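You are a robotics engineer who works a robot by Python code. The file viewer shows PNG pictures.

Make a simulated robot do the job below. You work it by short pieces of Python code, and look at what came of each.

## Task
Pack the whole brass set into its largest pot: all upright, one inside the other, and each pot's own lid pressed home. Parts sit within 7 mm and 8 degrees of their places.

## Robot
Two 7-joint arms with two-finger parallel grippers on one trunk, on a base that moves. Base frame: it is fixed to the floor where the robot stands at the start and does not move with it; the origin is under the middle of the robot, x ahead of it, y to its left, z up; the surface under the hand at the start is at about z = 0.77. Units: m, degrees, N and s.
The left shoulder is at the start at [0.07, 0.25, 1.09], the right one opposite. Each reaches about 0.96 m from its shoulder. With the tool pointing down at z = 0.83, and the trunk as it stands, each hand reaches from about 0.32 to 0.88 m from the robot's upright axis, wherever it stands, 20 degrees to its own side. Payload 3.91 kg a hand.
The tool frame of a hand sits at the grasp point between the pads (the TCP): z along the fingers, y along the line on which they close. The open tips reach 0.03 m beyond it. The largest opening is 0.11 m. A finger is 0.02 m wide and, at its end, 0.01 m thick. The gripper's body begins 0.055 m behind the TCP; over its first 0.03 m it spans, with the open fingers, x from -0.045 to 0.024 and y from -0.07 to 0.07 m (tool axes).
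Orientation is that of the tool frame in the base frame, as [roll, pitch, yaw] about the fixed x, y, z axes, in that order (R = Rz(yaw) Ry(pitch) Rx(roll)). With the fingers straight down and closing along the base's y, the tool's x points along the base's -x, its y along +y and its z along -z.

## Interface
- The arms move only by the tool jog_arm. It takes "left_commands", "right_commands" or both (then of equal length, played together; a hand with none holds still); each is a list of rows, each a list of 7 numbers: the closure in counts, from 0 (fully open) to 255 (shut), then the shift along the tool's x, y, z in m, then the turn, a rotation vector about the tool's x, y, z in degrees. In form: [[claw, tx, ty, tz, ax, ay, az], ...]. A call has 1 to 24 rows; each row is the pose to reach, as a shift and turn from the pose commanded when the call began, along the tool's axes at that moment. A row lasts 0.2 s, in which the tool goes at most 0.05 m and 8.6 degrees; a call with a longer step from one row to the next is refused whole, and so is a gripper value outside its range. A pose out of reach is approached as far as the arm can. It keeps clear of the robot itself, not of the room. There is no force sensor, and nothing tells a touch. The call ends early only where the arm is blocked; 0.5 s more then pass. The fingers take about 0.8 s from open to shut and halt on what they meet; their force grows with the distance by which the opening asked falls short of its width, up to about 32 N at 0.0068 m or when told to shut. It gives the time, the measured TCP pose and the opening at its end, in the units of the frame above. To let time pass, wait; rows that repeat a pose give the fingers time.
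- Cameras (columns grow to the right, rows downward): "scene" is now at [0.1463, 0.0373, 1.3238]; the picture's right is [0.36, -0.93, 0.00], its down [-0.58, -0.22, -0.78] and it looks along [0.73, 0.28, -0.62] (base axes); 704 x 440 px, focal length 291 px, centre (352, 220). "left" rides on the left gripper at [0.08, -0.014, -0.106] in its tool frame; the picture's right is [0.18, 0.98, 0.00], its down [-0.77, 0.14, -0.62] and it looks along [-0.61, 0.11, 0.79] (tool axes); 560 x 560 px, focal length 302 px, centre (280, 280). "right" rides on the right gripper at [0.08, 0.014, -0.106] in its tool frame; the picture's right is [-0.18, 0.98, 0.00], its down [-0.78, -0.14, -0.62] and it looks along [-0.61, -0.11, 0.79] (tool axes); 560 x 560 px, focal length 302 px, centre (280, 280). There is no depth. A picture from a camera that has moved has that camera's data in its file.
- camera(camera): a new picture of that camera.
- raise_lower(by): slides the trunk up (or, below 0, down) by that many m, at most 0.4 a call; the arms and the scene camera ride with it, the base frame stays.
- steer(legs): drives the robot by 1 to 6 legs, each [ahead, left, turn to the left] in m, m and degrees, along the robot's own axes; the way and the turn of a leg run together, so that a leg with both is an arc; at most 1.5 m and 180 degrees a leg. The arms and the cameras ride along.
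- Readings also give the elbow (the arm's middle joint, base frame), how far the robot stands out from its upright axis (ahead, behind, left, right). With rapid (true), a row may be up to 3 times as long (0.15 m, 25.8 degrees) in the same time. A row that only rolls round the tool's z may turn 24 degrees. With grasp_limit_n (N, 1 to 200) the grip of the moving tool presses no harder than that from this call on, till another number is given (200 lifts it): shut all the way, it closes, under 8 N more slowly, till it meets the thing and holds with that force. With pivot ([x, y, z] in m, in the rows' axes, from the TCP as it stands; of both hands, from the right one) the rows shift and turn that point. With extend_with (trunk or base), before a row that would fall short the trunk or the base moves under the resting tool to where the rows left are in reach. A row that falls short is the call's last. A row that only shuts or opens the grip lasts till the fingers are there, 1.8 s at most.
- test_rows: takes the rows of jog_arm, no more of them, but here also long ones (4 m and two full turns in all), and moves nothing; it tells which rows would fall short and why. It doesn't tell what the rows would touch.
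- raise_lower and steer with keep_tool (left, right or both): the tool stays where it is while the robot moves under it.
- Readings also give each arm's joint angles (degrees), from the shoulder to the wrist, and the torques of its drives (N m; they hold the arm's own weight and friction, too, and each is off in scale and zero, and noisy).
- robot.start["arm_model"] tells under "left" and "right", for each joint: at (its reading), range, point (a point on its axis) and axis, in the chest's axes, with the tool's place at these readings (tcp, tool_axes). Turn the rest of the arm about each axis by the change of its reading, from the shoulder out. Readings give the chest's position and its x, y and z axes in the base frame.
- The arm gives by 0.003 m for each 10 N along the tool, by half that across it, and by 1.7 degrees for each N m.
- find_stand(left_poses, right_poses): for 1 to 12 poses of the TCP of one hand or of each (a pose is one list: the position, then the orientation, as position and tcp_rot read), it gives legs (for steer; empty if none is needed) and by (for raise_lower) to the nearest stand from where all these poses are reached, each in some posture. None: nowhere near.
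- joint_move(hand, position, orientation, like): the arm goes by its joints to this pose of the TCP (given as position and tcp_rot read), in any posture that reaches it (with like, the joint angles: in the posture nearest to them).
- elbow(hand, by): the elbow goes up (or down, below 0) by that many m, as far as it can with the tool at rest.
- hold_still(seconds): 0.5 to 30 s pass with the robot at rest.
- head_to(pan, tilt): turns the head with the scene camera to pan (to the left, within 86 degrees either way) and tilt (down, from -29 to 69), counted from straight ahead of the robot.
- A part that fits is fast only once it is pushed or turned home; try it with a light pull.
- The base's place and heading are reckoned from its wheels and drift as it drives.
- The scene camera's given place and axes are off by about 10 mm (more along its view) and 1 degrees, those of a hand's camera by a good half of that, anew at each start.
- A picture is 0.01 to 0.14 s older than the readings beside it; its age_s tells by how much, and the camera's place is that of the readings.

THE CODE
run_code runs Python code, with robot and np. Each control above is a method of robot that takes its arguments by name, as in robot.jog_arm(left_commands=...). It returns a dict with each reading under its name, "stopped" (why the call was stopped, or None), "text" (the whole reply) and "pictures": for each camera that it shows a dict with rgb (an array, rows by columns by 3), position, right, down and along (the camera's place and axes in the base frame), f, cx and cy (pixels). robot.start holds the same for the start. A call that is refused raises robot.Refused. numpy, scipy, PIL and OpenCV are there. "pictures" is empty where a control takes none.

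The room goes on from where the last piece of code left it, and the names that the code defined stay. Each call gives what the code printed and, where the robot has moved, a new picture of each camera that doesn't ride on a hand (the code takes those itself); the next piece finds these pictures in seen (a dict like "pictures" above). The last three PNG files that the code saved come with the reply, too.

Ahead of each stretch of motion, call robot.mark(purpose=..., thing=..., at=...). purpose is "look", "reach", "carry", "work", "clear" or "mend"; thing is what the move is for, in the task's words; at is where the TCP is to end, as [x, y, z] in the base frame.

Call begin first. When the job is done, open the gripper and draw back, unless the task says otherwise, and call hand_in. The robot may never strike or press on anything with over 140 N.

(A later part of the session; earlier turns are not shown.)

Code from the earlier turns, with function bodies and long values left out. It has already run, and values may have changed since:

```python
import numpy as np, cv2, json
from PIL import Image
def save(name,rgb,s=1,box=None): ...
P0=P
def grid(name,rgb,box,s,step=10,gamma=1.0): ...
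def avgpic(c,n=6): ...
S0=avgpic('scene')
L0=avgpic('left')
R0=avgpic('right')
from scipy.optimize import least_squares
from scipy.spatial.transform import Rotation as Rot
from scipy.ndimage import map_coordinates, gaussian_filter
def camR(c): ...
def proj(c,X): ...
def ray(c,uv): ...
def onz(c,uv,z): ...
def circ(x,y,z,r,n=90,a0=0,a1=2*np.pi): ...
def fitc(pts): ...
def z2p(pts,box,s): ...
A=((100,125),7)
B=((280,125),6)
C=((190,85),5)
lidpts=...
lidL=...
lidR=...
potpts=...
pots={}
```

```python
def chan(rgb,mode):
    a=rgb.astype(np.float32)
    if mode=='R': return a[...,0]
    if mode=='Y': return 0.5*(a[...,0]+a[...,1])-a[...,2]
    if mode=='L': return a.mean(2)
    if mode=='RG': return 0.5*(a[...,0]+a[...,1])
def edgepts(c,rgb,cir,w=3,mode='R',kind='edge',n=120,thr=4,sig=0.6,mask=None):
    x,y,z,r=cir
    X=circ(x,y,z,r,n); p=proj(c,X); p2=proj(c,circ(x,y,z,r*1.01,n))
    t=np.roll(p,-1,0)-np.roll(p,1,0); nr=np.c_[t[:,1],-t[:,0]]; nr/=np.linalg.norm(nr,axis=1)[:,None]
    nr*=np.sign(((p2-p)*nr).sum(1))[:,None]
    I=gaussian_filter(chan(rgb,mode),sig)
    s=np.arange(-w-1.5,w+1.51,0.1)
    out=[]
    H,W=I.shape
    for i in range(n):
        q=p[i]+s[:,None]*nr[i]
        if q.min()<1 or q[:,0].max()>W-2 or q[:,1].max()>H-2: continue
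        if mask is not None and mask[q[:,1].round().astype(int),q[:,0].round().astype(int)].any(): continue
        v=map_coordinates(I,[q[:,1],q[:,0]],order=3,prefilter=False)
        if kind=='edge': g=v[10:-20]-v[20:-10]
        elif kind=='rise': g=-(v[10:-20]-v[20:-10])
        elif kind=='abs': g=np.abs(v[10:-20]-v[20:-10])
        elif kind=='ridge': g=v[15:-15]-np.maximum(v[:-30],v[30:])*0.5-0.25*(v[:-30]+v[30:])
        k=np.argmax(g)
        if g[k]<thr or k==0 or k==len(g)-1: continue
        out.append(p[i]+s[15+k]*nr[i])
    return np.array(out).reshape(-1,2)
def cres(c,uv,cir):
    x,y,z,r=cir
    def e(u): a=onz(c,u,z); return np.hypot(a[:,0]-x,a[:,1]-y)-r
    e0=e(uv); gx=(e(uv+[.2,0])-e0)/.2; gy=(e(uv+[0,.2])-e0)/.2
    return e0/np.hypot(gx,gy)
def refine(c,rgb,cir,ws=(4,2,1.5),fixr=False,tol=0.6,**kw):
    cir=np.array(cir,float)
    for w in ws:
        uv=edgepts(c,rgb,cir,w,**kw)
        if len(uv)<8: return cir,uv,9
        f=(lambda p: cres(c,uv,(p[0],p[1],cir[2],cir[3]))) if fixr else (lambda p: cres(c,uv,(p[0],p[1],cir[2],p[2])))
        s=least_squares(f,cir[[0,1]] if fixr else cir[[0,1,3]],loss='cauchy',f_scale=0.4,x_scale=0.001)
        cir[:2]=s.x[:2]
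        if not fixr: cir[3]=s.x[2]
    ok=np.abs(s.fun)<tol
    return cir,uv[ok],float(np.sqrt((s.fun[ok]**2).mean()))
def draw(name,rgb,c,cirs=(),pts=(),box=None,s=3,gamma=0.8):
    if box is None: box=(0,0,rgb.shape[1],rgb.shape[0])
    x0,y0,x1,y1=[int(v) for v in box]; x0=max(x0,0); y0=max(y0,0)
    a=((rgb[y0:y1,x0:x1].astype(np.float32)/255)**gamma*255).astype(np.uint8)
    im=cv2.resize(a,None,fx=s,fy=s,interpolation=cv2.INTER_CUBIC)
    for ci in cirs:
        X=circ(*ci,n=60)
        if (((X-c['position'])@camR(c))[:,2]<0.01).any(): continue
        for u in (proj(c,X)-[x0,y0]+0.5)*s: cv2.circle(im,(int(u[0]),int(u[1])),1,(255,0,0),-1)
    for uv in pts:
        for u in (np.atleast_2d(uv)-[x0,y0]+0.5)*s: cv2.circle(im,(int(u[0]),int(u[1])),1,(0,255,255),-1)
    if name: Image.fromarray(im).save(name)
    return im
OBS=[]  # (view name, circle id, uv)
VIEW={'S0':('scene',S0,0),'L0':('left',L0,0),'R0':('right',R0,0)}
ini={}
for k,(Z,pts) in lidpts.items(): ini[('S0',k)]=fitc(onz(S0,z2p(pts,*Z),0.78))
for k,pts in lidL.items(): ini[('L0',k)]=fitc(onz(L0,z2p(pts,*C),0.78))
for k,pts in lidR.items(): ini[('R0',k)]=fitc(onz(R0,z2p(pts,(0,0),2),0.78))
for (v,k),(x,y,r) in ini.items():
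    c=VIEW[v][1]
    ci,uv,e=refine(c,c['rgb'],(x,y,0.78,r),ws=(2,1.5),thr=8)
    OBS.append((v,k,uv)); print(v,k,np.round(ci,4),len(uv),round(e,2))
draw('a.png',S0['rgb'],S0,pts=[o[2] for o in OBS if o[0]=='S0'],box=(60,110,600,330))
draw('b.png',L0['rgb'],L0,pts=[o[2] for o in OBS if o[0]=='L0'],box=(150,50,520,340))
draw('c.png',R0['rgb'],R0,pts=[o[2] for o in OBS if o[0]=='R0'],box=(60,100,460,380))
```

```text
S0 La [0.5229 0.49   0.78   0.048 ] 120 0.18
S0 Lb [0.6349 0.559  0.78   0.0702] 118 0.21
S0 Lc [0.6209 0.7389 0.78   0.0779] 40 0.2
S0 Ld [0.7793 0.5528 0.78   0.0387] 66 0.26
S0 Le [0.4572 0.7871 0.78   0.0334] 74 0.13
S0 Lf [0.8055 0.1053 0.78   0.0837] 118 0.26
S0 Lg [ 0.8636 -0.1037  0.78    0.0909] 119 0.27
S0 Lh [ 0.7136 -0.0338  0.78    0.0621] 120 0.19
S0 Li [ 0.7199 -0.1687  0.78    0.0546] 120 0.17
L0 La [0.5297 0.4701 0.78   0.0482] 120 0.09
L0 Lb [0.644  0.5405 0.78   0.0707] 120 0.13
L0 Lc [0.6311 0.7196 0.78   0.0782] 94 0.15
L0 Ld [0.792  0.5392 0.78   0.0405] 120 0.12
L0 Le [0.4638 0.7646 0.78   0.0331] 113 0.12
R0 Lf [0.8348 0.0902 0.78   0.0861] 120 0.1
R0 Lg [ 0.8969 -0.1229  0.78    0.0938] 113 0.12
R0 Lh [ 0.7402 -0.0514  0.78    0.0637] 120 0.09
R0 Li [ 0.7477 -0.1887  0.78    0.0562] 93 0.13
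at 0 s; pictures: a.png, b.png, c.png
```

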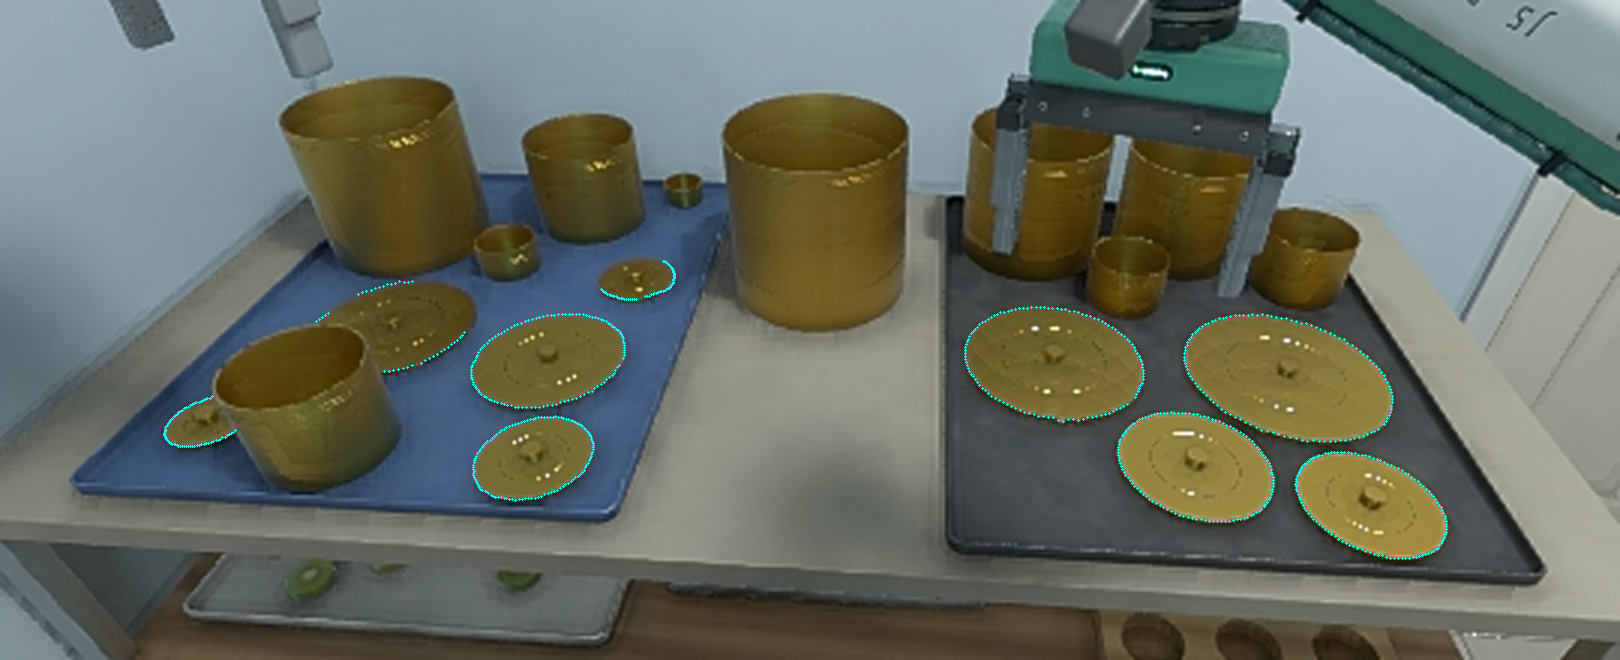

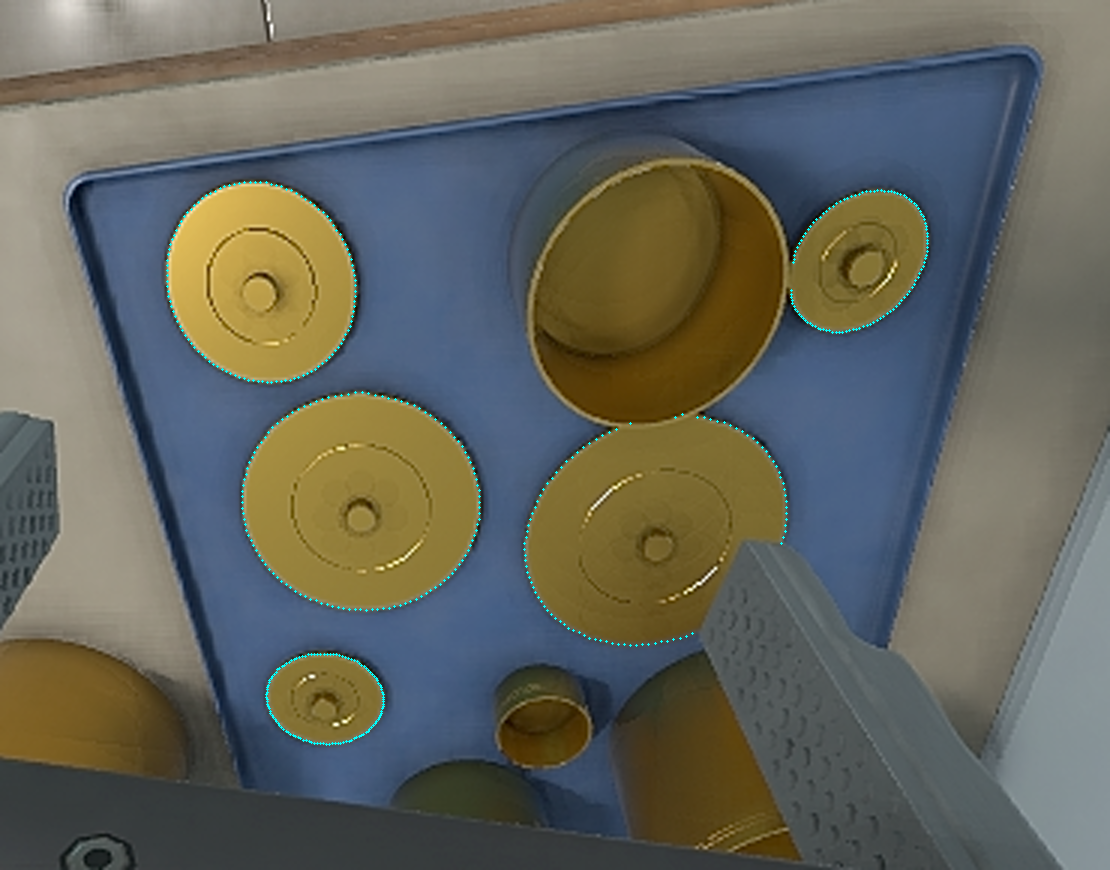

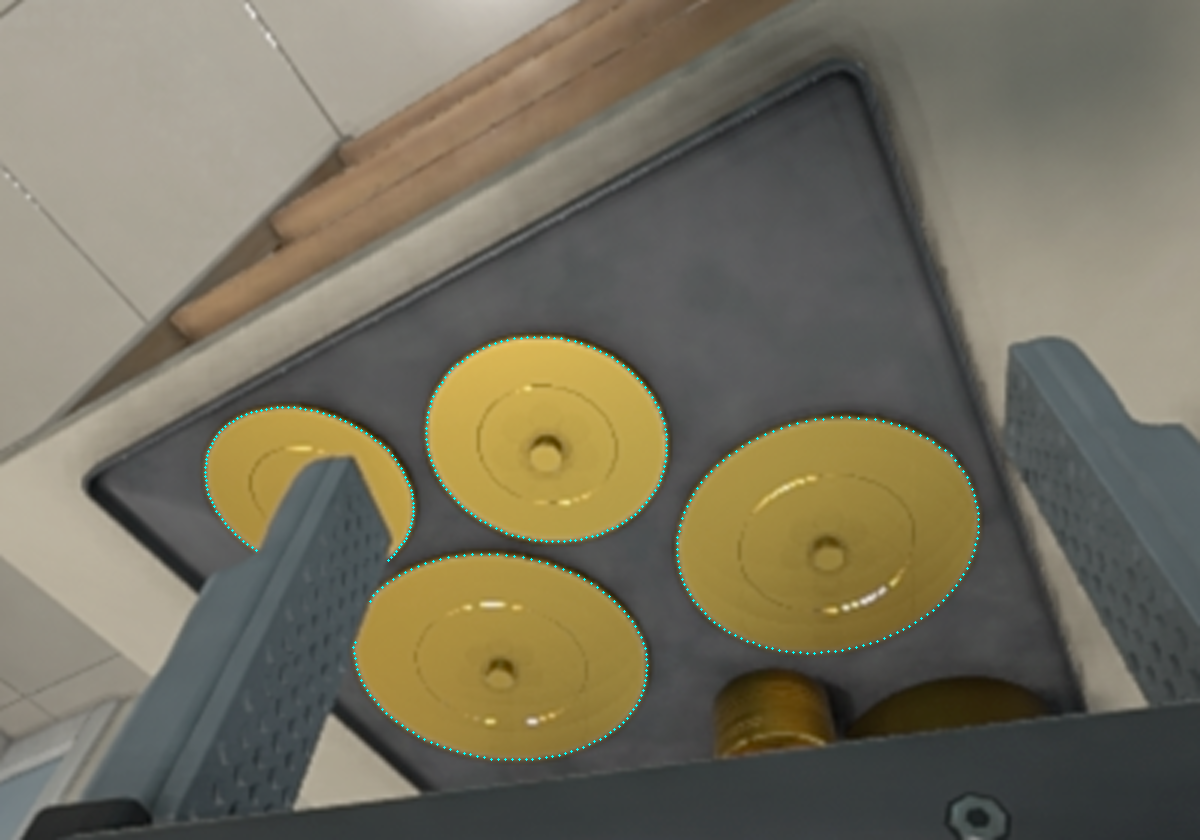

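```python
LID={'Le':1,'Ld':2,'La':3,'Li':4,'Lh':5,'Lb':6,'Lc':7,'Lf':8,'Lg':9}
POT={'Pc':0,'Pd':1,'Pi':2,'Pj':3,'Pe':4,'Pb':5,'Ph':6,'Pg':7,'Pa':8,'Pf':9}
OBS=[(v,'L%d'%LID[k],uv) if k in LID else (v,k,uv) for v,k,uv in OBS]
PAR={}; PRI={}
for cam,sp,sr in [('scene',[.008,.008,.015],1.0),('left',[.004,.004,.007],0.55),('right',[.004,.004,.007],0.55)]:
    PAR['c_'+cam]=np.zeros(6); PRI['c_'+cam]=(np.zeros(6),np.r_[sp,np.radians([sr]*3)])
for (v,k),(x,y,r) in ini.items(): PAR['L%d'%LID[k]]=np.array([x,y])
PAR['zl']=np.array([0.78]); PRI['zl']=(np.array([0.78]),np.array([0.01]))
PAR['rl']=np.array([0.0255,0.0075])
def corr(cam,c,stand=None,par=None,vd=None):
    par=par or PAR
    d=par['c_'+cam]; R=camR(c)
    pos=c['position']+R@d[:3]; R=R@Rot.from_rotvec(d[3:]).as_matrix()
    if vd is not None:
        pos=pos+vd[:3]; R=Rot.from_rotvec(vd[3:]).as_matrix()@R
    if stand is not None and 's_%d'%stand in par:
        s=par['s_%d'%stand]; Q=Rot.from_rotvec([0,0,s[2]]).as_matrix(); pos=Q@pos+[s[0],s[1],0]; R=Q@R
    o=dict(c); o.update(position=pos,right=R[:,0],down=R[:,1],along=R[:,2]); return o
def getc(k,par):
    if k[0]=='L': return (*par[k],par['zl'][0],par['rl'][0]+par['rl'][1]*int(k[1]))
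    return tuple(par[k])
def BA(verbose=True,free=None,obs=None):
    obs=obs or OBS
    keys=[k for k in PAR if free is None or k in free]; n=np.cumsum([0]+[len(PAR[k]) for k in keys])
    def un(x):
        p=dict(PAR); p.update({k:x[n[i]:n[i+1]] for i,k in enumerate(keys)}); return p
    def f(x,det=False):
        par=un(x); cs={v:corr(*VIEW[v],par=par,vd=par.get('v_'+v)) for v in set(o[0] for o in obs)}
        rs=[]
        for v,k,uv in obs:
            u=uv[::max(1,len(uv)//24)]
            rs.append(cres(cs[v],u,getc(k,par))/0.5)
        if det: return rs
        return np.concatenate(rs+[(par[k]-m)/s for k,(m,s) in PRI.items()])
    s=least_squares(f,np.concatenate([PAR[k] for k in keys]),x_scale=0.001,max_nfev=30)
    PAR.update(un(s.x)); sd=un(np.sqrt(np.diag(np.linalg.pinv(s.jac.T@s.jac))))
    if verbose:
        for k in keys: print(k,np.round(PAR[k],4),'+-',np.round(sd[k],4))
        print([(o[0],o[1],round(float(np.sqrt((r**2).mean()))*0.5,2)) for o,r in zip(obs,f(s.x,True))])
BA()
Sc=corr('scene',S0)
for k,(Z,rim,base) in potpts.items():
    rim=z2p(rim,*Z); base=z2p(base,*Z); z0=PAR['zl'][0]-0.006
    def f(p):
        a=onz(Sc,rim,z0+p[3]); b=onz(Sc,base,z0)
        return np.r_[np.hypot(a[:,0]-p[0],a[:,1]-p[1])-p[2],np.hypot(b[:,0]-p[0],b[:,1]-p[1])-p[2]]
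    s=least_squares(f,pots[k]); pots[k]=s.x
    print(k,POT[k],np.round(s.x,4),np.round(np.abs(s.fun).max(),4))
for n,uv,z in [('FL',(37,281),.77),('FR',(623,318),.77),('BL',(162,175),.77),('BR',(517,180),.77),('wall floor 1',(165,402),0),('wall floor 2',(135,438),0),('leg R',(503,433),0),('door bottom',(630,311),0),('door bottom',(665,315),0)]:
    print(n,np.round(onz(Sc,uv,z),3))
```

```text
c_scene [ 0.012   0.0031  0.0039  0.018   0.0068 -0.0086] +- [0.0038 0.0033 0.0057 0.002  0.0047 0.0035]
c_left [ 0.0012  0.0038  0.0025 -0.0063  0.0021 -0.0037] +- [0.0037 0.0031 0.0045 0.0036 0.0046 0.0049]
c_right [ 0.0004 -0.0044 -0.0036 -0.001   0.0028  0.0029] +- [0.0035 0.0031 0.0044 0.0028 0.0043 0.0047]
L3 [0.5361 0.4733] +- [0.0041 0.0038]
L6 [0.6494 0.5437] +- [0.0047 0.0044]
L7 [0.6359 0.7213] +- [0.0051 0.006 ]
L2 [0.7972 0.5427] +- [0.0058 0.0048]
L1 [0.4695 0.7647] +- [0.0047 0.0062]
L8 [0.8261 0.0926] +- [0.0058 0.0041]
L9 [ 0.8867 -0.1179] +- [0.0066 0.0056]
L5 [ 0.732  -0.0471] +- [0.0052 0.0047]
L4 [ 0.739  -0.1823] +- [0.0055 0.0058]
zl [0.7856] +- [0.0057]
rl [0.0254 0.0075] +- [0.0003 0.0001]
[('S0', 'L3', 0.14), ('S0', 'L6', 0.1), ('S0', 'L7', 0.21), ('S0', 'L2', 0.26), ('S0', 'L1', 0.1), ('S0', 'L8', 0.15), ('S0', 'L9', 0.15), ('S0', 'L5', 0.12), ('S0', 'L4', 0.1), ('L0', 'L3', 0.1), ('L0', 'L6', 0.12), ('L0', 'L7', 0.13), ('L0', 'L2', 0.12), ('L0', 'L1', 0.12), ('R0', 'L8', 0.09), ('R0', 'L9', 0.1), ('R0', 'L5', 0.1), ('R0', 'L4', 0.15)]
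Pa 8 [0.7808 0.8309 0.0822 0.1615] 0.0025
Pb 5 [0.8969 0.6671 0.0597 0.1071] 0.0028
Pc 0 [0.9787 0.5909 0.023  0.0235] 0.0015
Pd 1 [0.7746 0.6916 0.0305 0.0348] 0.0015
Pe 4 [0.4897 0.6468 0.053  0.0892] 0.0025
Pf 9 [0.8756 0.3598 0.089  0.1773] 0.0043
Pg 7 [1.033  0.1659 0.0746 0.1415] 0.0035
Ph 6 [1.0911 0.0049 0.0674 0.1239] 0.0055
Pi 2 [0.9657 0.0472 0.0387 0.0534] 0.0026
Pj 3 [ 1.0584 -0.1254  0.0457  0.0703] 0.0034
FL [[0.32  0.889 0.77 ]]
FR [[ 0.713 -0.4    0.77 ]]
BL [[0.819 1.048 0.77 ]]
BR [[ 1.291 -0.224  0.77 ]]
wall floor 1 [[0.346 0.896 0.   ]]
wall floor 2 [[0.214 0.9   0.   ]]
leg R [[ 0.726 -0.391  0.   ]]
door bottom [[ 1.566 -1.047  0.   ]]
door bottom [[ 1.604 -1.213  0.   ]]
at 0 s; pictures: none, as the robot has not moved
```

```python
robot.mark(purpose="look",thing="room between the base and the table",at=[0.4774,0.5275,1.1669])
r=robot.head_to(pan=10,tilt=69)
print(r['text'])
S1=avgpic('scene',3)
print({k:v for k,v in S1.items() if k!='rgb'})
grid('a.png',S1['rgb'],(0,0,704,440),2,step=50,gamma=0.8)
```

```text
t: 1.4
left_position: [0.4772, 0.5271, 1.1666]
left_tcp_rot: [-179.9, -0.2, 180.0]
left_width: 0.1103
left_joint angles: [-7.2, 119.8, 20.8, 93.6, 120.7, -99.0, 13.6]
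left_joint torques: [11.63, 17.6, 7.93, -3.57, 0.01, 0.01, -0.05]
left_elbow: [0.1151, 0.5922, 1.2878]
right_position: [0.5764, 0.0386, 1.0844]
right_tcp_rot: [-179.8, -0.1, -180.0]
right_width: 0.1099
right_joint angles: [96.7, 8.5, -70.6, 81.8, -86.1, 111.0, -104.9]
right_joint torques: [26.55, 0.89, 7.85, -2.13, -0.01, -0.09, 0.12]
right_elbow: [0.4657, -0.2919, 1.1421]
trunk travel left (down, up): [-0.525, 0.415]
robot x, y, heading: [0.0026, -0.002, -0.1]
stands out: [0.625, 0.29, 0.675, 0.366]
chest position: [0.0039, 0.0016, 1.0899]
chest axes: [[1.0, 0.0, -0.0035], [0.0, 1.0, -0.0018], [0.0035, 0.0018, 1.0]]
head pan, tilt: [9.9, 68.8]
{'position': array([0.115 , 0.013 , 1.2804]), 'right': array([ 0.1727, -0.985 ,  0.0012]), 'down': array([-0.9194, -0.1617, -0.3586]), 'along': array([ 0.3534,  0.0608, -0.9335]), 'f': 291.2, 'cx': 352.0, 'cy': 220.0, 'age_s': 0.021}
at 1 s; pictures: scene, a.png
```

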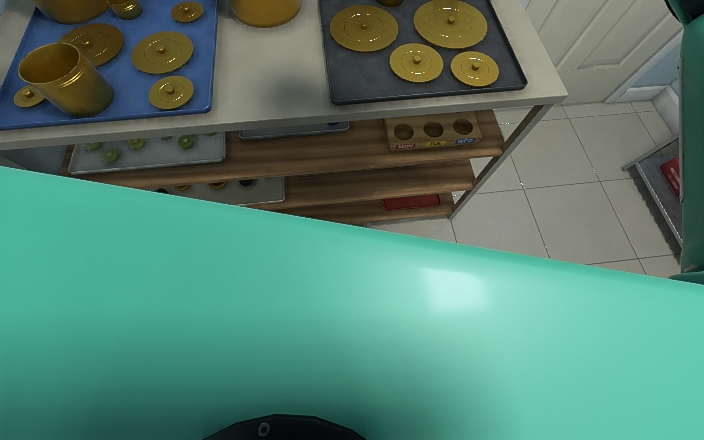

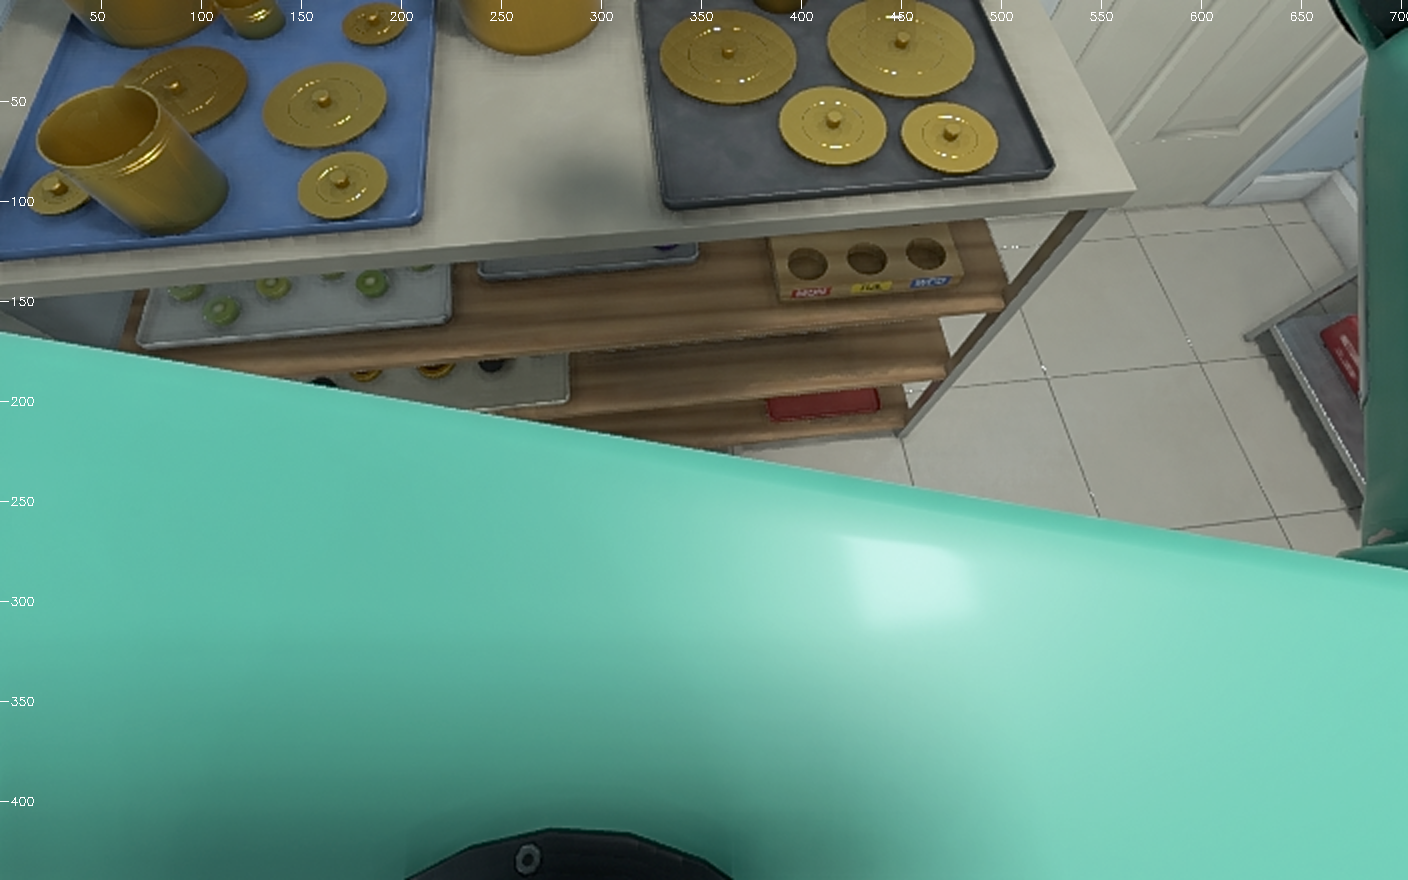

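```python
VIEW['S1']=('scene',S1,0)
c=corr(*VIEW['S1'])
for k in range(1,10):
    ci0=getc('L%d'%k,PAR)
    ci,uv,e=refine(c,c['rgb'],ci0,ws=(3,1.5),thr=8)
    print(k,np.round(ci-ci0,4),len(uv),round(e,2))
    if len(uv)>50: OBS.append(('S1','L%d'%k,uv))
PAR['v_S1']=np.zeros(6); PRI['v_S1']=(np.zeros(6),np.r_[[.001]*3,np.radians([.15]*3)])
BA()
c=corr(*VIEW['S1'])
print(onz(c,[(622,168),(680,262),(669,85),(603,103),(452,218)],0))
AM=robot.start['arm_model']
def FK(hand,q):
    m=AM[hand]; R=np.eye(3); t=np.zeros(3); pts=[]; axs=[]
    for i in range(7):
        p=np.array(m['point'][i]); a=np.array(m['axis'][i]); a=a/np.linalg.norm(a)
        pts.append(R@p+t); axs.append(R@a)
        Ri=Rot.from_rotvec(a*np.radians(q[i]-m['at'][i])).as_matrix()
        t=t+R@(p-Ri@p); R=R@Ri
    return R@np.array(m['tcp'])+t, R@np.array(m['tool_axes']).T, np.array(pts), np.array(axs)
def Rdown(yaw): return Rot.from_euler('xyz',[180,0,180+yaw],degrees=True).as_matrix()
def IK(hand,p,R,q0,it=60,margin=3):
    q=np.array(q0,float); rg=np.array(AM[hand]['range'])
    for _ in range(it):
        pp,RR,pts,axs=FK(hand,q)
        e=np.r_[p-pp,0.2*Rot.from_matrix(R@RR.T).as_rotvec()]
        if np.linalg.norm(e)<2e-4: break
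        J=np.r_[np.cross(axs,pp-pts).T,0.2*axs.T]
        act=np.ones(7)
        for _ in range(2):
            Ja=J*act; dq=np.degrees(Ja.T@np.linalg.solve(Ja@Ja.T+1e-4*np.eye(6),e))
            act=act*~(((q<=rg[:,0]+margin+1e-6)&(dq<0))|((q>=rg[:,1]-margin-1e-6)&(dq>0)))
        dq*=min(1,15/max(np.abs(dq).max(),1e-9))
        q=np.clip(q+dq,rg[:,0]+margin,rg[:,1]-margin)
    return q,np.linalg.norm(e),pts
for h in ['left','right']:
    p,R,pts,_=FK(h,AM[h]['at']); print(h,np.linalg.norm(pts[3]-pts[1]),np.linalg.norm(pts[5]-pts[3]),np.linalg.norm(p-pts[5]))
    q=np.array(AM[h]['at']); print([(a,round(np.linalg.norm(FK(h,np.r_[q[:3],a,q[4:]])[2][5]-pts[1]),3)) for a in (2,10,20,30,40)])
```

```text
1 [0.0032 0.0018 0.     0.0011] 86 0.19
2 [ 0.0004  0.0005  0.     -0.0001] 63 0.18
3 [0.0013 0.0009 0.     0.    ] 120 0.14
4 [-0.0023  0.0013  0.     -0.0001] 120 0.1
5 [-0.0014  0.0011  0.     -0.0002] 120 0.11
6 [0.0012 0.0011 0.     0.0002] 120 0.16
7 [0.0001 0.0029 0.     0.0015] 33 0.14
8 [-0.0011  0.0008  0.     -0.0004] 120 0.13
9 [-0.0023  0.001   0.     -0.0006] 94 0.12
c_scene [ 0.0116  0.0051  0.0046  0.0174  0.009  -0.0068] +- [0.0033 0.0019 0.0024 0.0016 0.003  0.0024]
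c_left [ 0.0004  0.0037  0.0051 -0.0047  0.0008 -0.0007] +- [0.0033 0.0027 0.003  0.0033 0.0037 0.0035]
c_right [-0.0002 -0.0057 -0.0022  0.      0.0004  0.0051] +- [0.0028 0.0028 0.0033 0.0026 0.0033 0.0033]
L3 [0.5369 0.4726] +- [0.0037 0.0035]
L6 [0.6503 0.5427] +- [0.0044 0.0039]
L7 [0.6375 0.7205] +- [0.0046 0.0049]
L2 [0.7978 0.5413] +- [0.0054 0.0041]
L1 [0.4711 0.7646] +- [0.0038 0.0051]
L8 [0.8258 0.0908] +- [0.0055 0.0032]
L9 [ 0.8859 -0.1201] +- [0.0061 0.0039]
L5 [ 0.7312 -0.0488] +- [0.005  0.0034]
L4 [ 0.7379 -0.1842] +- [0.0051 0.004 ]
zl [0.7829] +- [0.0044]
rl [0.0255 0.0075] +- [0.0002 0.0001]
v_S1 [-0.0002 -0.0003  0.0003 -0.0011 -0.0006  0.001 ] +- [0.0009 0.0008 0.0009 0.0019 0.0014 0.0009]
[('S0', 'L3', 0.13), ('S0', 'L6', 0.1), ('S0', 'L7', 0.21), ('S0', 'L2', 0.28), ('S0', 'L1', 0.1), ('S0', 'L8', 0.14), ('S0', 'L9', 0.14), ('S0', 'L5', 0.12), ('S0', 'L4', 0.09), ('L0', 'L3', 0.13), ('L0', 'L6', 0.13), ('L0', 'L7', 0.13), ('L0', 'L2', 0.13), ('L0', 'L1', 0.15), ('R0', 'L8', 0.09), ('R0', 'L9', 0.11), ('R0', 'L5', 0.11), ('R0', 'L4', 0.16), ('S1', 'L1', 0.31), ('S1', 'L2', 0.19), ('S1', 'L3', 0.13), ('S1', 'L4', 0.11), ('S1', 'L5', 0.11), ('S1', 'L6', 0.14), ('S1', 'L8', 0.1), ('S1', 'L9', 0.12)]
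[[ 1.15712067 -1.24408055  0.        ]
 [ 0.68794825 -1.42078533  0.        ]
 [ 1.80621907 -1.61818772  0.        ]
 [ 1.58914768 -1.20980769  0.        ]
 [ 0.71765947 -0.3921024   0.        ]]
left 0.4005278641992339 0.37050194331474157 0.19000444731637203
[(2, np.float64(0.771)), (10, np.float64(0.771)), (20, np.float64(0.765)), (30, np.float64(0.754)), (40, np.float64(0.737))]
right 0.4005253924534623 0.3705275293416132 0.19000444731637203
[(2, np.float64(0.771)), (10, np.float64(0.771)), (20, np.float64(0.765)), (30, np.float64(0.754)), (40, np.float64(0.737))]
at 1 s; pictures: none, as the robot has not moved
```

```python
from scipy.spatial.transform import Slerp
LAST=r
CMD={h:[np.array(robot.start[h+'_position']),Rdown(0)] for h in ('left','right')}
CLAW={'left':0,'right':0}
def meas(h,r=None):
    r=r or LAST
    return np.array(r[h+'_position']),Rot.from_euler('xyz',r[h+'_tcp_rot'],degrees=True).as_matrix()
def w2c(w): return float(np.clip(255*(1-w/0.11),0,255))
def smoothpath(pts,rad):
    pts=[np.array(p,float) for p in pts]; out=[pts[0]]
    if np.isscalar(rad): rad=[rad]*len(pts)
    for i in range(1,len(pts)-1):
        a,b,c=pts[i-1:i+2]; la,lc=np.linalg.norm(b-a),np.linalg.norm(c-b)
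        da=min(rad[i-1],la*(0.95 if i==1 else 0.5)); dc=min(rad[i-1],lc*(0.95 if i==len(pts)-2 else 0.5))
        p=b+(a-b)/la*da; q=b+(c-b)/lc*dc
        for t in np.linspace(0,1,16): out.append((1-t)**2*p+2*t*(1-t)*b+t*t*q)
    out.append(pts[-1]); out=np.array(out)
    s=np.r_[0,np.cumsum(np.linalg.norm(np.diff(out,axis=0),axis=1))]
    return out,s
def prof(n,ra=3,rb=4):
    v=np.minimum(1,np.minimum((np.arange(n)+0.7)/ra,(n-np.arange(n)-0.3)/rb)); return np.cumsum(v)/v.sum()
def plan(h,way,R1=None,claw=None,v=0.22,rad=0.08,rot_span=(0,1),claw_span=(0,0.8),ra=3,rb=4,nmin=1):
    p0,R0=CMD[h]; R1=R0 if R1 is None else R1
    out,s=smoothpath([p0]+list(way),rad)
    rv=Rot.from_matrix(R1@R0.T).as_rotvec(); ang=np.degrees(np.linalg.norm(rv))
    for n in range(nmin,200):
        u=prof(n,ra,rb); w=np.clip((u-rot_span[0])/(rot_span[1]-rot_span[0]),0,1)
        if np.diff(np.r_[0,u]).max()*s[-1]<=v*0.2 and np.diff(np.r_[0,w]).max()*ang<=8.2: break
    ps=np.array([np.interp(u*s[-1],s,out[:,k]) for k in range(3)]).T
    c1=CLAW[h] if claw is None else claw
    cw=np.clip((u-claw_span[0])/(claw_span[1]-claw_span[0]),0,1)
    return [(CLAW[h]+(c1-CLAW[h])*cw[i],ps[i],Rot.from_rotvec(rv*w[i]).as_matrix()@R0) for i in range(n)]
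def rows(h,tr):
    p0,R0=CMD[h]
    return [[float(c)]+[float(x) for x in R0.T@(p-p0)]+[float(x) for x in np.degrees(Rot.from_matrix(R0.T@R).as_rotvec())] for c,p,R in tr]
def test(h,tr):
    if len(tr)>24: tr=[tr[int(round(i))] for i in np.linspace(0,len(tr)-1,24)]
    t=robot.test_rows(**{h+'_commands':rows(h,tr)}); print(len(tr),'rows:',t['text'])
def status(h):
    p,R=meas(h); pc,Rc=CMD[h]
    print(h,'t',LAST['t'],'pos',p,'err mm',np.round((p-pc)*1000,1),'rot err',np.round(np.degrees(Rot.from_matrix(R@Rc.T).as_rotvec()),2),'w',LAST[h+'_width'],'stopped',LAST['stopped'])
    print('   q',LAST[h+'_joint angles'],'tau',LAST[h+'_joint torques'],'elbow',LAST[h+'_elbow'],'chest z',LAST['chest position'][2])
def run(h,tr,quiet=False,**kw):
    global LAST
    while tr:
        part,tr=tr[:24],tr[24:]
        LAST=robot.jog_arm(**{h+'_commands':rows(h,part)},**kw)
        CLAW[h]=part[-1][0]; CMD[h]=[np.array(part[-1][1]),part[-1][2]]
        if LAST['stopped']:
            print('STOPPED',LAST['text']); status(h); raise RuntimeError('stopped')
    if not quiet: status(h)
tr=plan('right',[(0.50,-0.25,1.06),(0.27,-0.45,0.98)],Rdown(30),rad=0.2)
test('right',tr)
q=np.array(AM['right']['at'])
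for c_,p,R in tr: q,e,pts=IK('right',p-[0.0039,0.0016,1.0899],R,q)
print(np.round(q),e,pts[3])
```

```text
17 rows: every row is in reach
[ 124.  106. -100.  141.  -77.  112. -169.] 0.026405313347329287 [ 0.00454458 -0.63953635 -0.08022711]
at 1 s; pictures: scene
```

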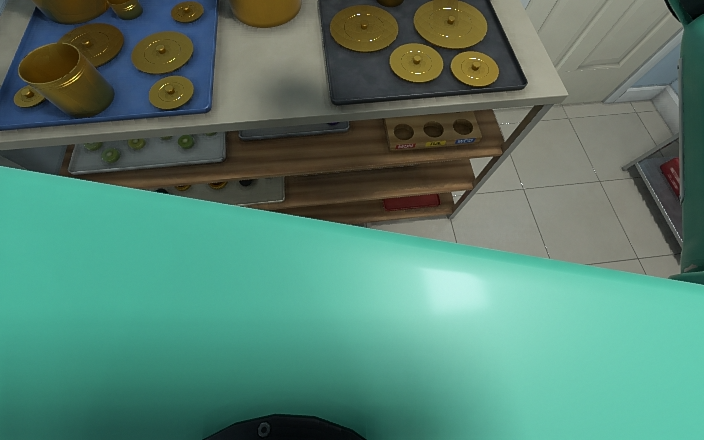

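```python
for end,yaw in [((0.30,-0.55,0.92),0),((0.30,-0.55,0.92),15),((0.30,-0.52,0.85),10),((0.26,-0.56,0.85),0),((0.33,-0.5,0.88),20)]:
    tr=plan('right',[(0.47,-0.3,1.05),end],Rdown(yaw),rad=0.2)
    q=np.array(AM['right']['at'])
    for c_,p,R in tr: q,e,pts=IK('right',p-[0.0039,0.0016,1.0899],R,q)
    print(end,yaw,len(tr),np.round(q),round(e,4),np.round(pts[3],2))
```

```text
(0.3, -0.55, 0.92) 0 19 [  74.  113.  -75.  127.  -85.   86. -165.] 0.0001 [-0.07 -0.63  0.04]
(0.3, -0.55, 0.92) 15 19 [  86.  110.  -83.  130.  -90.   93. -169.] 0.0283 [-0.05 -0.63  0.01]
(0.3, -0.52, 0.85) 10 19 [  65.  110.  -81.  131.  -93.   74. -168.] 0.0001 [-0.04 -0.63  0.05]
(0.26, -0.56, 0.85) 0 20 [  67.  118.  -85.  129.  -92.   72. -168.] 0.0001 [-0.09 -0.61  0.07]
(0.33, -0.5, 0.88) 20 18 [  45.  107.  -57.  132.  -90.   75. -169.] 0.0123 [ 0.   -0.64  0.08]
at 1 s; pictures: none, as the robot has not moved
```

```python
tr=plan('right',[(0.47,-0.3,1.05),(0.29,-0.54,0.93)],Rdown(0),rad=0.2)
test('right',tr)
robot.mark(purpose="clear",thing="right hand out of the way of the brass set",at=[0.29,-0.54,0.93])
run('right',tr)
print(LAST['stands out'])
R1=avgpic('right',3)
grid('a.png',R1['rgb'],(0,0,560,400),2.5,step=50,gamma=0.8)
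```

```text
19 rows: every row is in reach
right t 6.2 pos [ 0.2886 -0.5398  0.9302] err mm [-1.4  0.2  0.2] rot err [-0.2  0.1  0. ] w 0.1099 stopped None
   q [92.1, 113.4, -84.9, 129.7, -86.2, 96.0, -163.5] tau [0.57, -0.61, 7.19, -1.99, 0.07, -0.15, 0.19] elbow [-0.0699, -0.6255, 1.0809] chest z 1.0845
[0.524, 0.29, 0.67, 0.691]
at 6 s; pictures: scene, a.png
```

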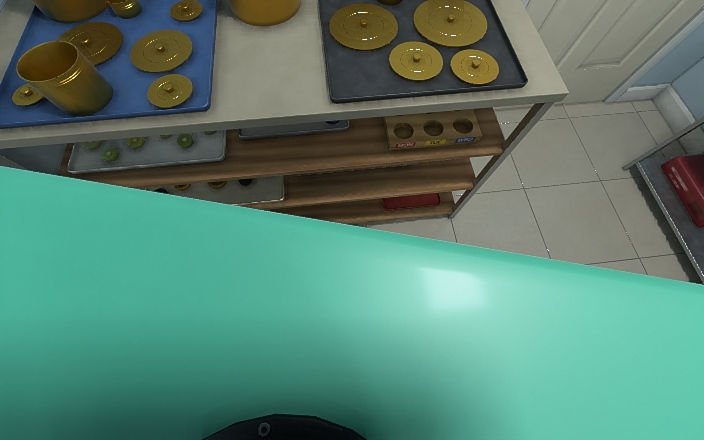

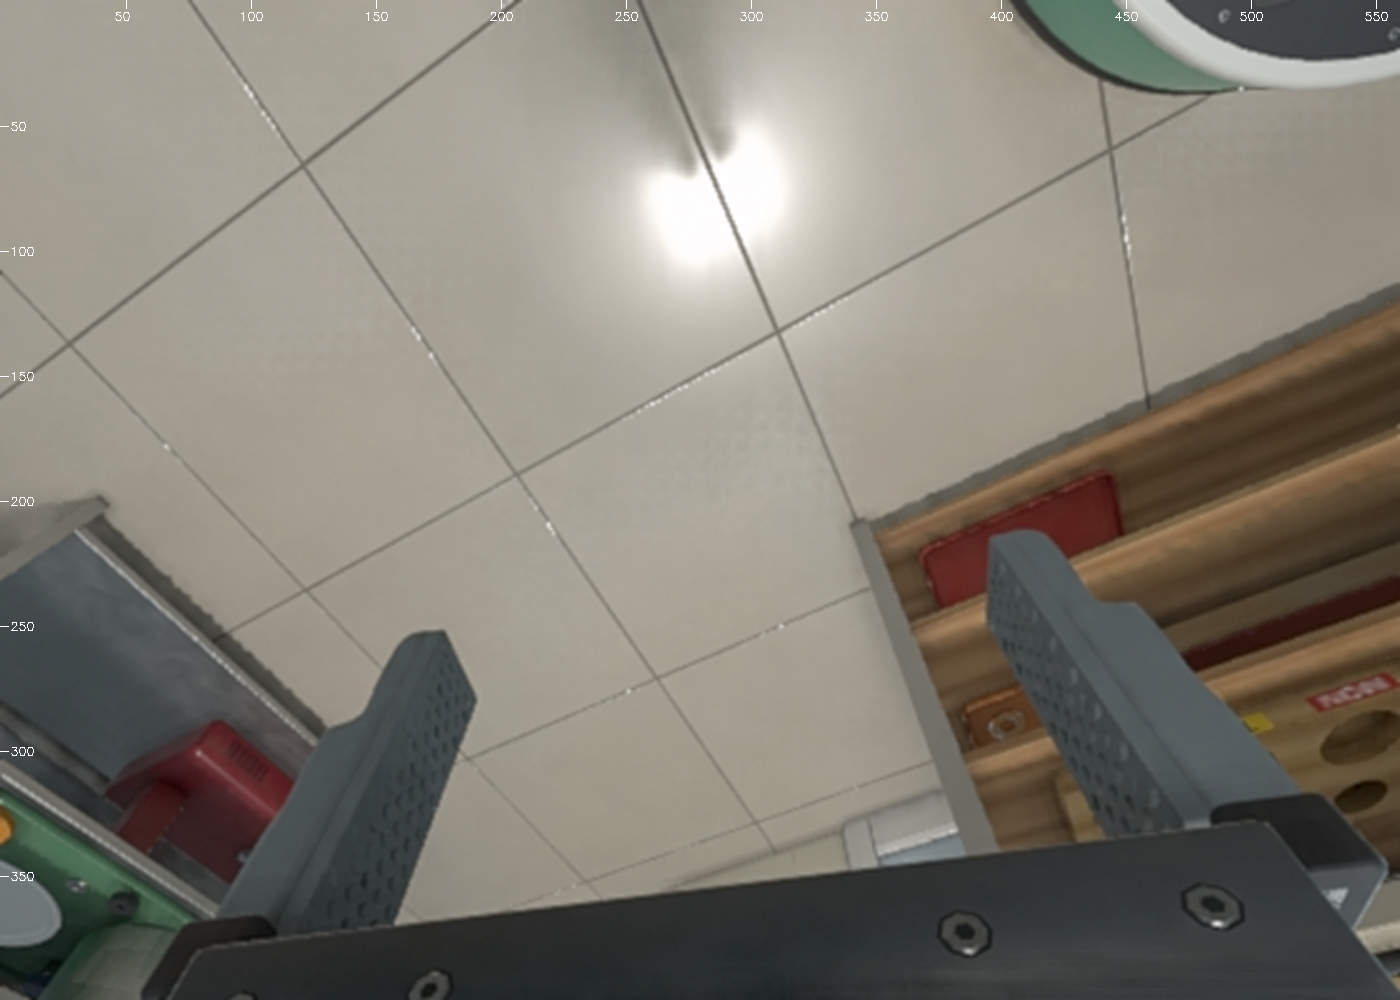

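```python
c=corr('right',R1)
for z in (0.02,0.06):
    a=onz(c,z2p([(1012,0),(1040,35),(1075,63),(1130,88),(1190,95)],(0,0),2.5),z); print(z,np.round(a[:,:2],3).tolist(),np.round(np.hypot(a[:,0],a[:,1]),3))
for z in (0.15,0.2,0.25):
    a=onz(c,z2p([(1110,0),(1170,56),(1240,83),(1330,88),(1398,78)],(0,0),2.5),z); print(z,np.round(a[:,:2],3).tolist(),np.round(np.hypot(a[:,0],a[:,1]),3))
nv=np.array([0.9565,0.2917]); tv=np.array([-0.2917,0.9565])
a=onz(c,z2p([(850,521),(1000,470),(1399,290)],(0,0),2.5),0); print('table foot',a[:,:2]@nv)
Sc=corr('scene',S0); a=onz(Sc,[(37,281),(300,299),(623,318)],0.772); print('top edge',a[:,:2]@nv,a[:,:2]@tv)
Lc_=corr('left',L0); a=onz(Lc_,[(0,105),(559,31),(559,110),(478,300)],0.772); print('top edge',a[:,:2]@nv,a[:,:2]@tv)
PXY={POT[k]:v[:2].copy() for k,v in pots.items()}; PH={k:(0.0235 if k==0 else 0.017+0.018*k) for k in range(10)}; PR={k:0.023+0.0074*k for k in range(10)}
sh=np.array([0.066,0.248])
for head in (-15,-20,-25,-30,-35):
    Q=Rot.from_euler('z',head,degrees=True).as_matrix()[:2,:2]
    best=None
    for u in np.arange(-0.3,0.1,0.01):
        b=nv*0.24+tv*u; s_=b+Q@sh
        d=[np.linalg.norm(PXY[k]-s_) for k in range(10)]+[np.linalg.norm(PAR['L%d'%k]-s_) for k in range(1,10)]
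        if best is None or max(d)<best[0]: best=(max(d),u,b,np.round(d,2))
    print(head,np.round(best[0],3),round(best[1],2),np.round(best[2],3),best[3])
```

```text
0.02 [[0.176, -0.2], [0.208, -0.17], [0.237, -0.133], [0.268, -0.074], [0.286, -0.011]] [0.266 0.269 0.272 0.278 0.286]
0.06 [[0.177, -0.213], [0.208, -0.184], [0.235, -0.148], [0.266, -0.092], [0.283, -0.031]] [0.277 0.278 0.278 0.281 0.284]
0.15 [[0.195, -0.158], [0.243, -0.1], [0.275, -0.033], [0.294, 0.049], [0.297, 0.107]] [0.251 0.263 0.277 0.298 0.316]
0.2 [[0.195, -0.179], [0.241, -0.124], [0.271, -0.061], [0.289, 0.016], [0.292, 0.072]] [0.265 0.271 0.278 0.289 0.301]
0.25 [[0.196, -0.199], [0.239, -0.148], [0.267, -0.089], [0.283, -0.016], [0.287, 0.036]] [0.28  0.281 0.281 0.284 0.289]
table foot [0.56694158 0.59249993 0.59347966]
top edge [0.56391801 0.55821764 0.55988983] [ 0.75039985  0.11820618 -0.58668645]
top edge [0.56040012 0.56462846 0.65860587 1.03198902] [-0.03582598  0.72927764  0.76968453  0.76077253]
-15 0.747 -0.1 [ 0.259 -0.026] [0.71 0.63 0.6  0.75 0.46 0.69 0.73 0.65 0.75 0.52 0.57 0.54 0.31 0.52
 0.42 0.43 0.58 0.45 0.59]
-20 0.736 -0.08 [ 0.253 -0.007] [0.7  0.62 0.59 0.74 0.45 0.68 0.72 0.63 0.73 0.5  0.57 0.52 0.3  0.51
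 0.42 0.42 0.57 0.44 0.58]
-25 0.728 -0.06 [0.247 0.013] [0.68 0.6  0.58 0.73 0.44 0.67 0.71 0.62 0.72 0.49 0.56 0.51 0.29 0.51
 0.41 0.41 0.56 0.43 0.58]
-30 0.721 -0.04 [0.241 0.032] [0.67 0.59 0.57 0.72 0.44 0.66 0.7  0.61 0.71 0.48 0.55 0.5  0.28 0.51
 0.41 0.4  0.55 0.42 0.57]
-35 0.714 -0.02 [0.235 0.051] [0.66 0.59 0.56 0.71 0.43 0.65 0.69 0.6  0.71 0.47 0.55 0.49 0.28 0.5
 0.4  0.39 0.54 0.41 0.57]
at 6 s; pictures: none, as the robot has not moved
```

```python
def sim(b,head,dz,yawoff=0,show=True):
    Q=Rot.from_euler('z',head,degrees=True).as_matrix(); ch=np.r_[b,1.085+dz]; s_=(ch+Q@np.r_[sh,0])[:2]
    q=np.array(AM['left']['at']); seq=[('P0',PXY[0],0.82),('P1',PXY[1],0.82)]
    for k in range(1,10):
        seq+=[('L%d'%k,PAR['L%d'%k],0.815),('P%d'%k,PXY[k],0.815+PH[k])]
        if k<9: seq+=[('up%d'%(k+1),PXY[k+1],0.84+PH[k]+PH[k+1]),('in',PXY[k+1],0.82+PH[k])]
    pc=FK('left',q)[0]; yc=0
    for n,xy,z in seq:
        az=np.degrees(np.arctan2(*(xy-s_)[::-1])); yaw=17+0.6*(az-17)+yawoff-head
        p=Q.T@(np.r_[xy,z]-ch)
        for t in np.linspace(0.1,1,10): q,e,pts=IK('left',pc+(p-pc)*t,Rdown(yc+(yaw-yc)*t),q)
        pc,yc=p,yaw; el=ch+Q@pts[3]
        if show: print(n,'az',round(az),'yaw',round(yaw+head),np.round(q),round(e,4),'elbow u,v,z',np.round([el[:2]@tv,el[:2]@nv,el[2]],2))
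sim([0.247,0.013],-25,0.08)
poses=[[*PXY[k],0.83+PH[k],180,0,197] for k in (0,3,6,8)]
print(robot.find_stand(left_poses=poses)['text'])
```

```text
P0 az 34 yaw 27 [ 18.  78. -24.  55.  83. -79.  23.] 0.0002 elbow u,v,z [0.34 0.75 1.08]
P1 az 53 yaw 39 [  2. 111. -72.  78. 147. -38.   7.] 0.0 elbow u,v,z [0.36 0.71 1.29]
L1 az 84 yaw 57 [  42.  126. -129.   88.  161.  -29.  -13.] 0.0 elbow u,v,z [0.43 0.56 1.32]
P1 az 53 yaw 39 [  9. 113. -74.  80. 143. -42.  10.] 0.0 elbow u,v,z [0.37 0.69 1.31]
up2 az -16 yaw -3 [-60. 144.  32.  89. 121. -55.  52.] 0.0 elbow u,v,z [0.05 0.82 1.32]
in az -16 yaw -3 [-63. 144.  27.  91. 119. -44.  53.] 0.0223 elbow u,v,z [0.05 0.83 1.3 ]
L2 az 41 yaw 31 [ -3. 113. -56.  98. 121. -33.  36.] 0.0 elbow u,v,z [0.35 0.72 1.31]
P2 az -16 yaw -3 [-63. 144.  28.  90. 119. -46.  53.] 0.0154 elbow u,v,z [0.05 0.83 1.3 ]
up3 az -27 yaw -10 [-63. 144.  46.  83. 115. -49.  50.] 0.1141 elbow u,v,z [0.04 0.83 1.31]
in az -27 yaw -10 [-63. 144.  38.  88. 115. -37.  51.] 0.1471 elbow u,v,z [0.05 0.83 1.3 ]
L3 az 65 yaw 46 [  9. 124. -95. 135.  26. -13. 132.] 0.0 elbow u,v,z [0.36 0.66 1.37]
P3 az -27 yaw -10 [-63. 144.  39.  88. 115. -38.  51.] 0.1415 elbow u,v,z [0.05 0.83 1.3 ]
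up4 az 80 yaw 55 [ 119.  144.  -79.  107.   75. -112.   39.] 0.0883 elbow u,v,z [0.47 0.4  1.09]
in az 80 yaw 55 [  22.  137. -112.  114.  161.  -20.   -8.] 0.0001 elbow u,v,z [0.37 0.56 1.42]
L4 az -50 yaw -23 [-63. 144.  38. 110. 161. -11.  -3.] 0.2246 elbow u,v,z [0.05 0.83 1.3 ]
P4 az 80 yaw 55 [-37. 127. -98. 115.  73.  45.  98.] 0.0 elbow u,v,z [0.24 0.78 1.35]
up5 az 43 yaw 33 [-58. 142. -76.  66.  51.  73. 144.] 0.0 elbow u,v,z [0.1  0.82 1.33]
in az 43 yaw 33 [-63. 135. -60.  65.  46.  58. 146.] 0.0 elbow u,v,z [0.14 0.83 1.28]
L5 az -39 yaw -17 [-63. 144.  19. 123.  -4.  -6. 169.] 0.1245 elbow u,v,z [0.05 0.83 1.3 ]
P5 az 43 yaw 33 [-37. 124. -49.  66.   2.  51. 169.] 0.0 elbow u,v,z [0.24 0.78 1.33]
up6 az -17 yaw -3 [-56. 144.  25.  64. -16.  57. 169.] 0.1366 elbow u,v,z [0.06 0.82 1.34]
in az -17 yaw -3 [-63. 144.  26.  65. -15.  45. 169.] 0.1401 elbow u,v,z [0.05 0.83 1.3 ]
L6 az 54 yaw 39 [-17. 125. -71. 116.   7.   7. 158.] 0.0 elbow u,v,z [0.29 0.73 1.37]
P6 az -17 yaw -3 [-63. 144.  26.  65. -14.  46. 169.] 0.1338 elbow u,v,z [0.05 0.83 1.3 ]
up7 az -4 yaw 4 [-36. 144.  -3.  76.  -7.  60. 169.] 0.1023 elbow u,v,z [0.12 0.77 1.42]
in az -4 yaw 4 [-51. 144.  -3.  80.  -1.  42. 169.] 0.0803 elbow u,v,z [0.08 0.81 1.36]
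L7 az 66 yaw 46 [ -8. 116. -88.  88.  13.  28. 150.] 0.0001 elbow u,v,z [0.34 0.72 1.32]
P7 az -4 yaw 4 [-49. 144.  -3.  81.  -2.  43. 169.] 0.0819 elbow u,v,z [0.08 0.8  1.36]
up8 az 59 yaw 42 [-10. 122. -79.  38.   0.  83. 163.] 0.0 elbow u,v,z [0.32 0.72 1.36]
in az 59 yaw 42 [-13. 112. -75.  47.  -1.  65. 164.] 0.0 elbow u,v,z [0.34 0.73 1.29]
L8 az -16 yaw -3 [-56. 144.   2. 116.   2.   2. 169.] 0.0755 elbow u,v,z [0.07 0.82 1.33]
P8 az 59 yaw 42 [-17. 113. -75.  47.   3.  66. 162.] 0.0 elbow u,v,z [0.33 0.74 1.3 ]
up9 az 18 yaw 18 [ -4. 144. -35.  92. -11.  68. 169.] 0.0936 elbow u,v,z [0.24 0.65 1.48]
in az 18 yaw 18 [-24. 144. -37. 106.   0.  35. 169.] 0.0454 elbow u,v,z [0.17 0.72 1.45]
L9 az -35 yaw -14 [-63. 144.  32.  96. -13.  16. 169.] 0.1955 elbow u,v,z [0.05 0.83 1.3 ]
P9 az 18 yaw 18 [-22. 144. -37. 105.  -1.  36. 169.] 0.0489 elbow u,v,z [0.17 0.72 1.45]
legs: [[0.225, 0.15, 0.0], [0.0, 0.0, -60.0]]
by: 0.0
at 6 s; pictures: scene
```

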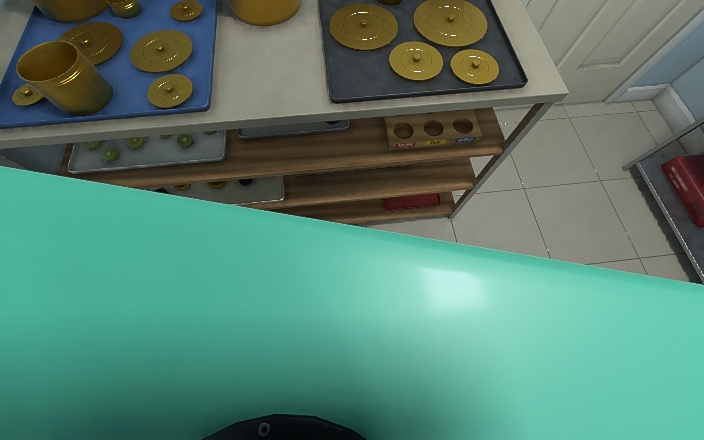

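```python
def IKn(hand,p,R,q0,qpref,it=80,margin=3,gain=0.3):
    q=np.array(q0,float); rg=np.array(AM[hand]['range']); mid=rg.mean(1); half=(rg[:,1]-rg[:,0])/2
    for i in range(it):
        q,e,pts=IK(hand,p,R,q,margin=margin)
        pp,RR,pts,axs=FK(hand,q); J=np.r_[np.cross(axs,pp-pts).T,0.2*axs.T]
        nvec=np.linalg.svd(J)[2][-1]
        x=(q-mid)/half; g=-(x**7)*60/half*60+0.02*(qpref-q)*[1,1,1,0,0,0,0]
        st=np.clip(gain*g@nvec,-3,3)
        if abs(st)<0.02: break
        q=q+st*nvec
    return IK(hand,p,R,q,margin=margin)
def sim(b,head,dz,q,yawoff=0,show=True):
    Q=Rot.from_euler('z',head,degrees=True).as_matrix(); ch=np.r_[b,1.085+dz]; s_=(ch+Q@np.r_[sh,0])[:2]
    seq=[('P0',PXY[0],0.82),('P1',PXY[1],0.82)]; q=np.array(q,float); qp=q.copy()
    for k in range(1,10):
        seq+=[('L%d'%k,PAR['L%d'%k],0.815),('P%d'%k,PXY[k],0.815+PH[k])]
        if k<9: seq+=[('up%d'%(k+1),PXY[k+1],0.84+PH[k]+PH[k+1])]
    pc=FK('left',q)[0]; yc=0
    for n,xy,z in seq:
        az=np.degrees(np.arctan2(*(xy-s_)[::-1])); yaw=17+0.6*(az-17)+yawoff-head
        p=Q.T@(np.r_[xy,z]-ch)
        for t in np.linspace(0.2,1,5): q,e,pts=IKn('left',pc+(p-pc)*t,Rdown(yc+(yaw-yc)*t),q,qp,it=15)
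        pc,yc=p,yaw; el=ch+Q@pts[3]
        if show: print(n,'az',round(az),'yaw',round(yaw+head),np.round(q),round(e,4),'elbow u,v,z',np.round([el[:2]@tv,el[:2]@nv,el[2]],2))
for q in ([96,20,70,82,86,-100,105],[96,20,-70,82,86,-100,105],[96,20,-70,82,-86,100,-105],[96,20,70,82,-86,100,-105]):
    p,R,pts,_=FK('left',q); print(q,np.round(p,2),np.round(R[:,2],2),np.round(R[:,0],2))
```

```text
[96, 20, 70, 82, 86, -100, 105] [0.39 0.66 0.33] [ 0.12 -0.46  0.88] [-0.99 -0.01  0.13]
[96, 20, -70, 82, 86, -100, 105] [0.65 0.04 0.01] [ 0.2  -0.14 -0.97] [-0.72 -0.69 -0.05]
[96, 20, -70, 82, -86, 100, -105] [0.63 0.03 0.01] [ 0.08 -0.2  -0.98] [-0.98 -0.2  -0.04]
[96, 20, 70, 82, -86, 100, -105] [0.37 0.65 0.33] [-0.01 -0.49  0.87] [-0.88 -0.41 -0.24]
at 6 s; pictures: none, as the robot has not moved
```

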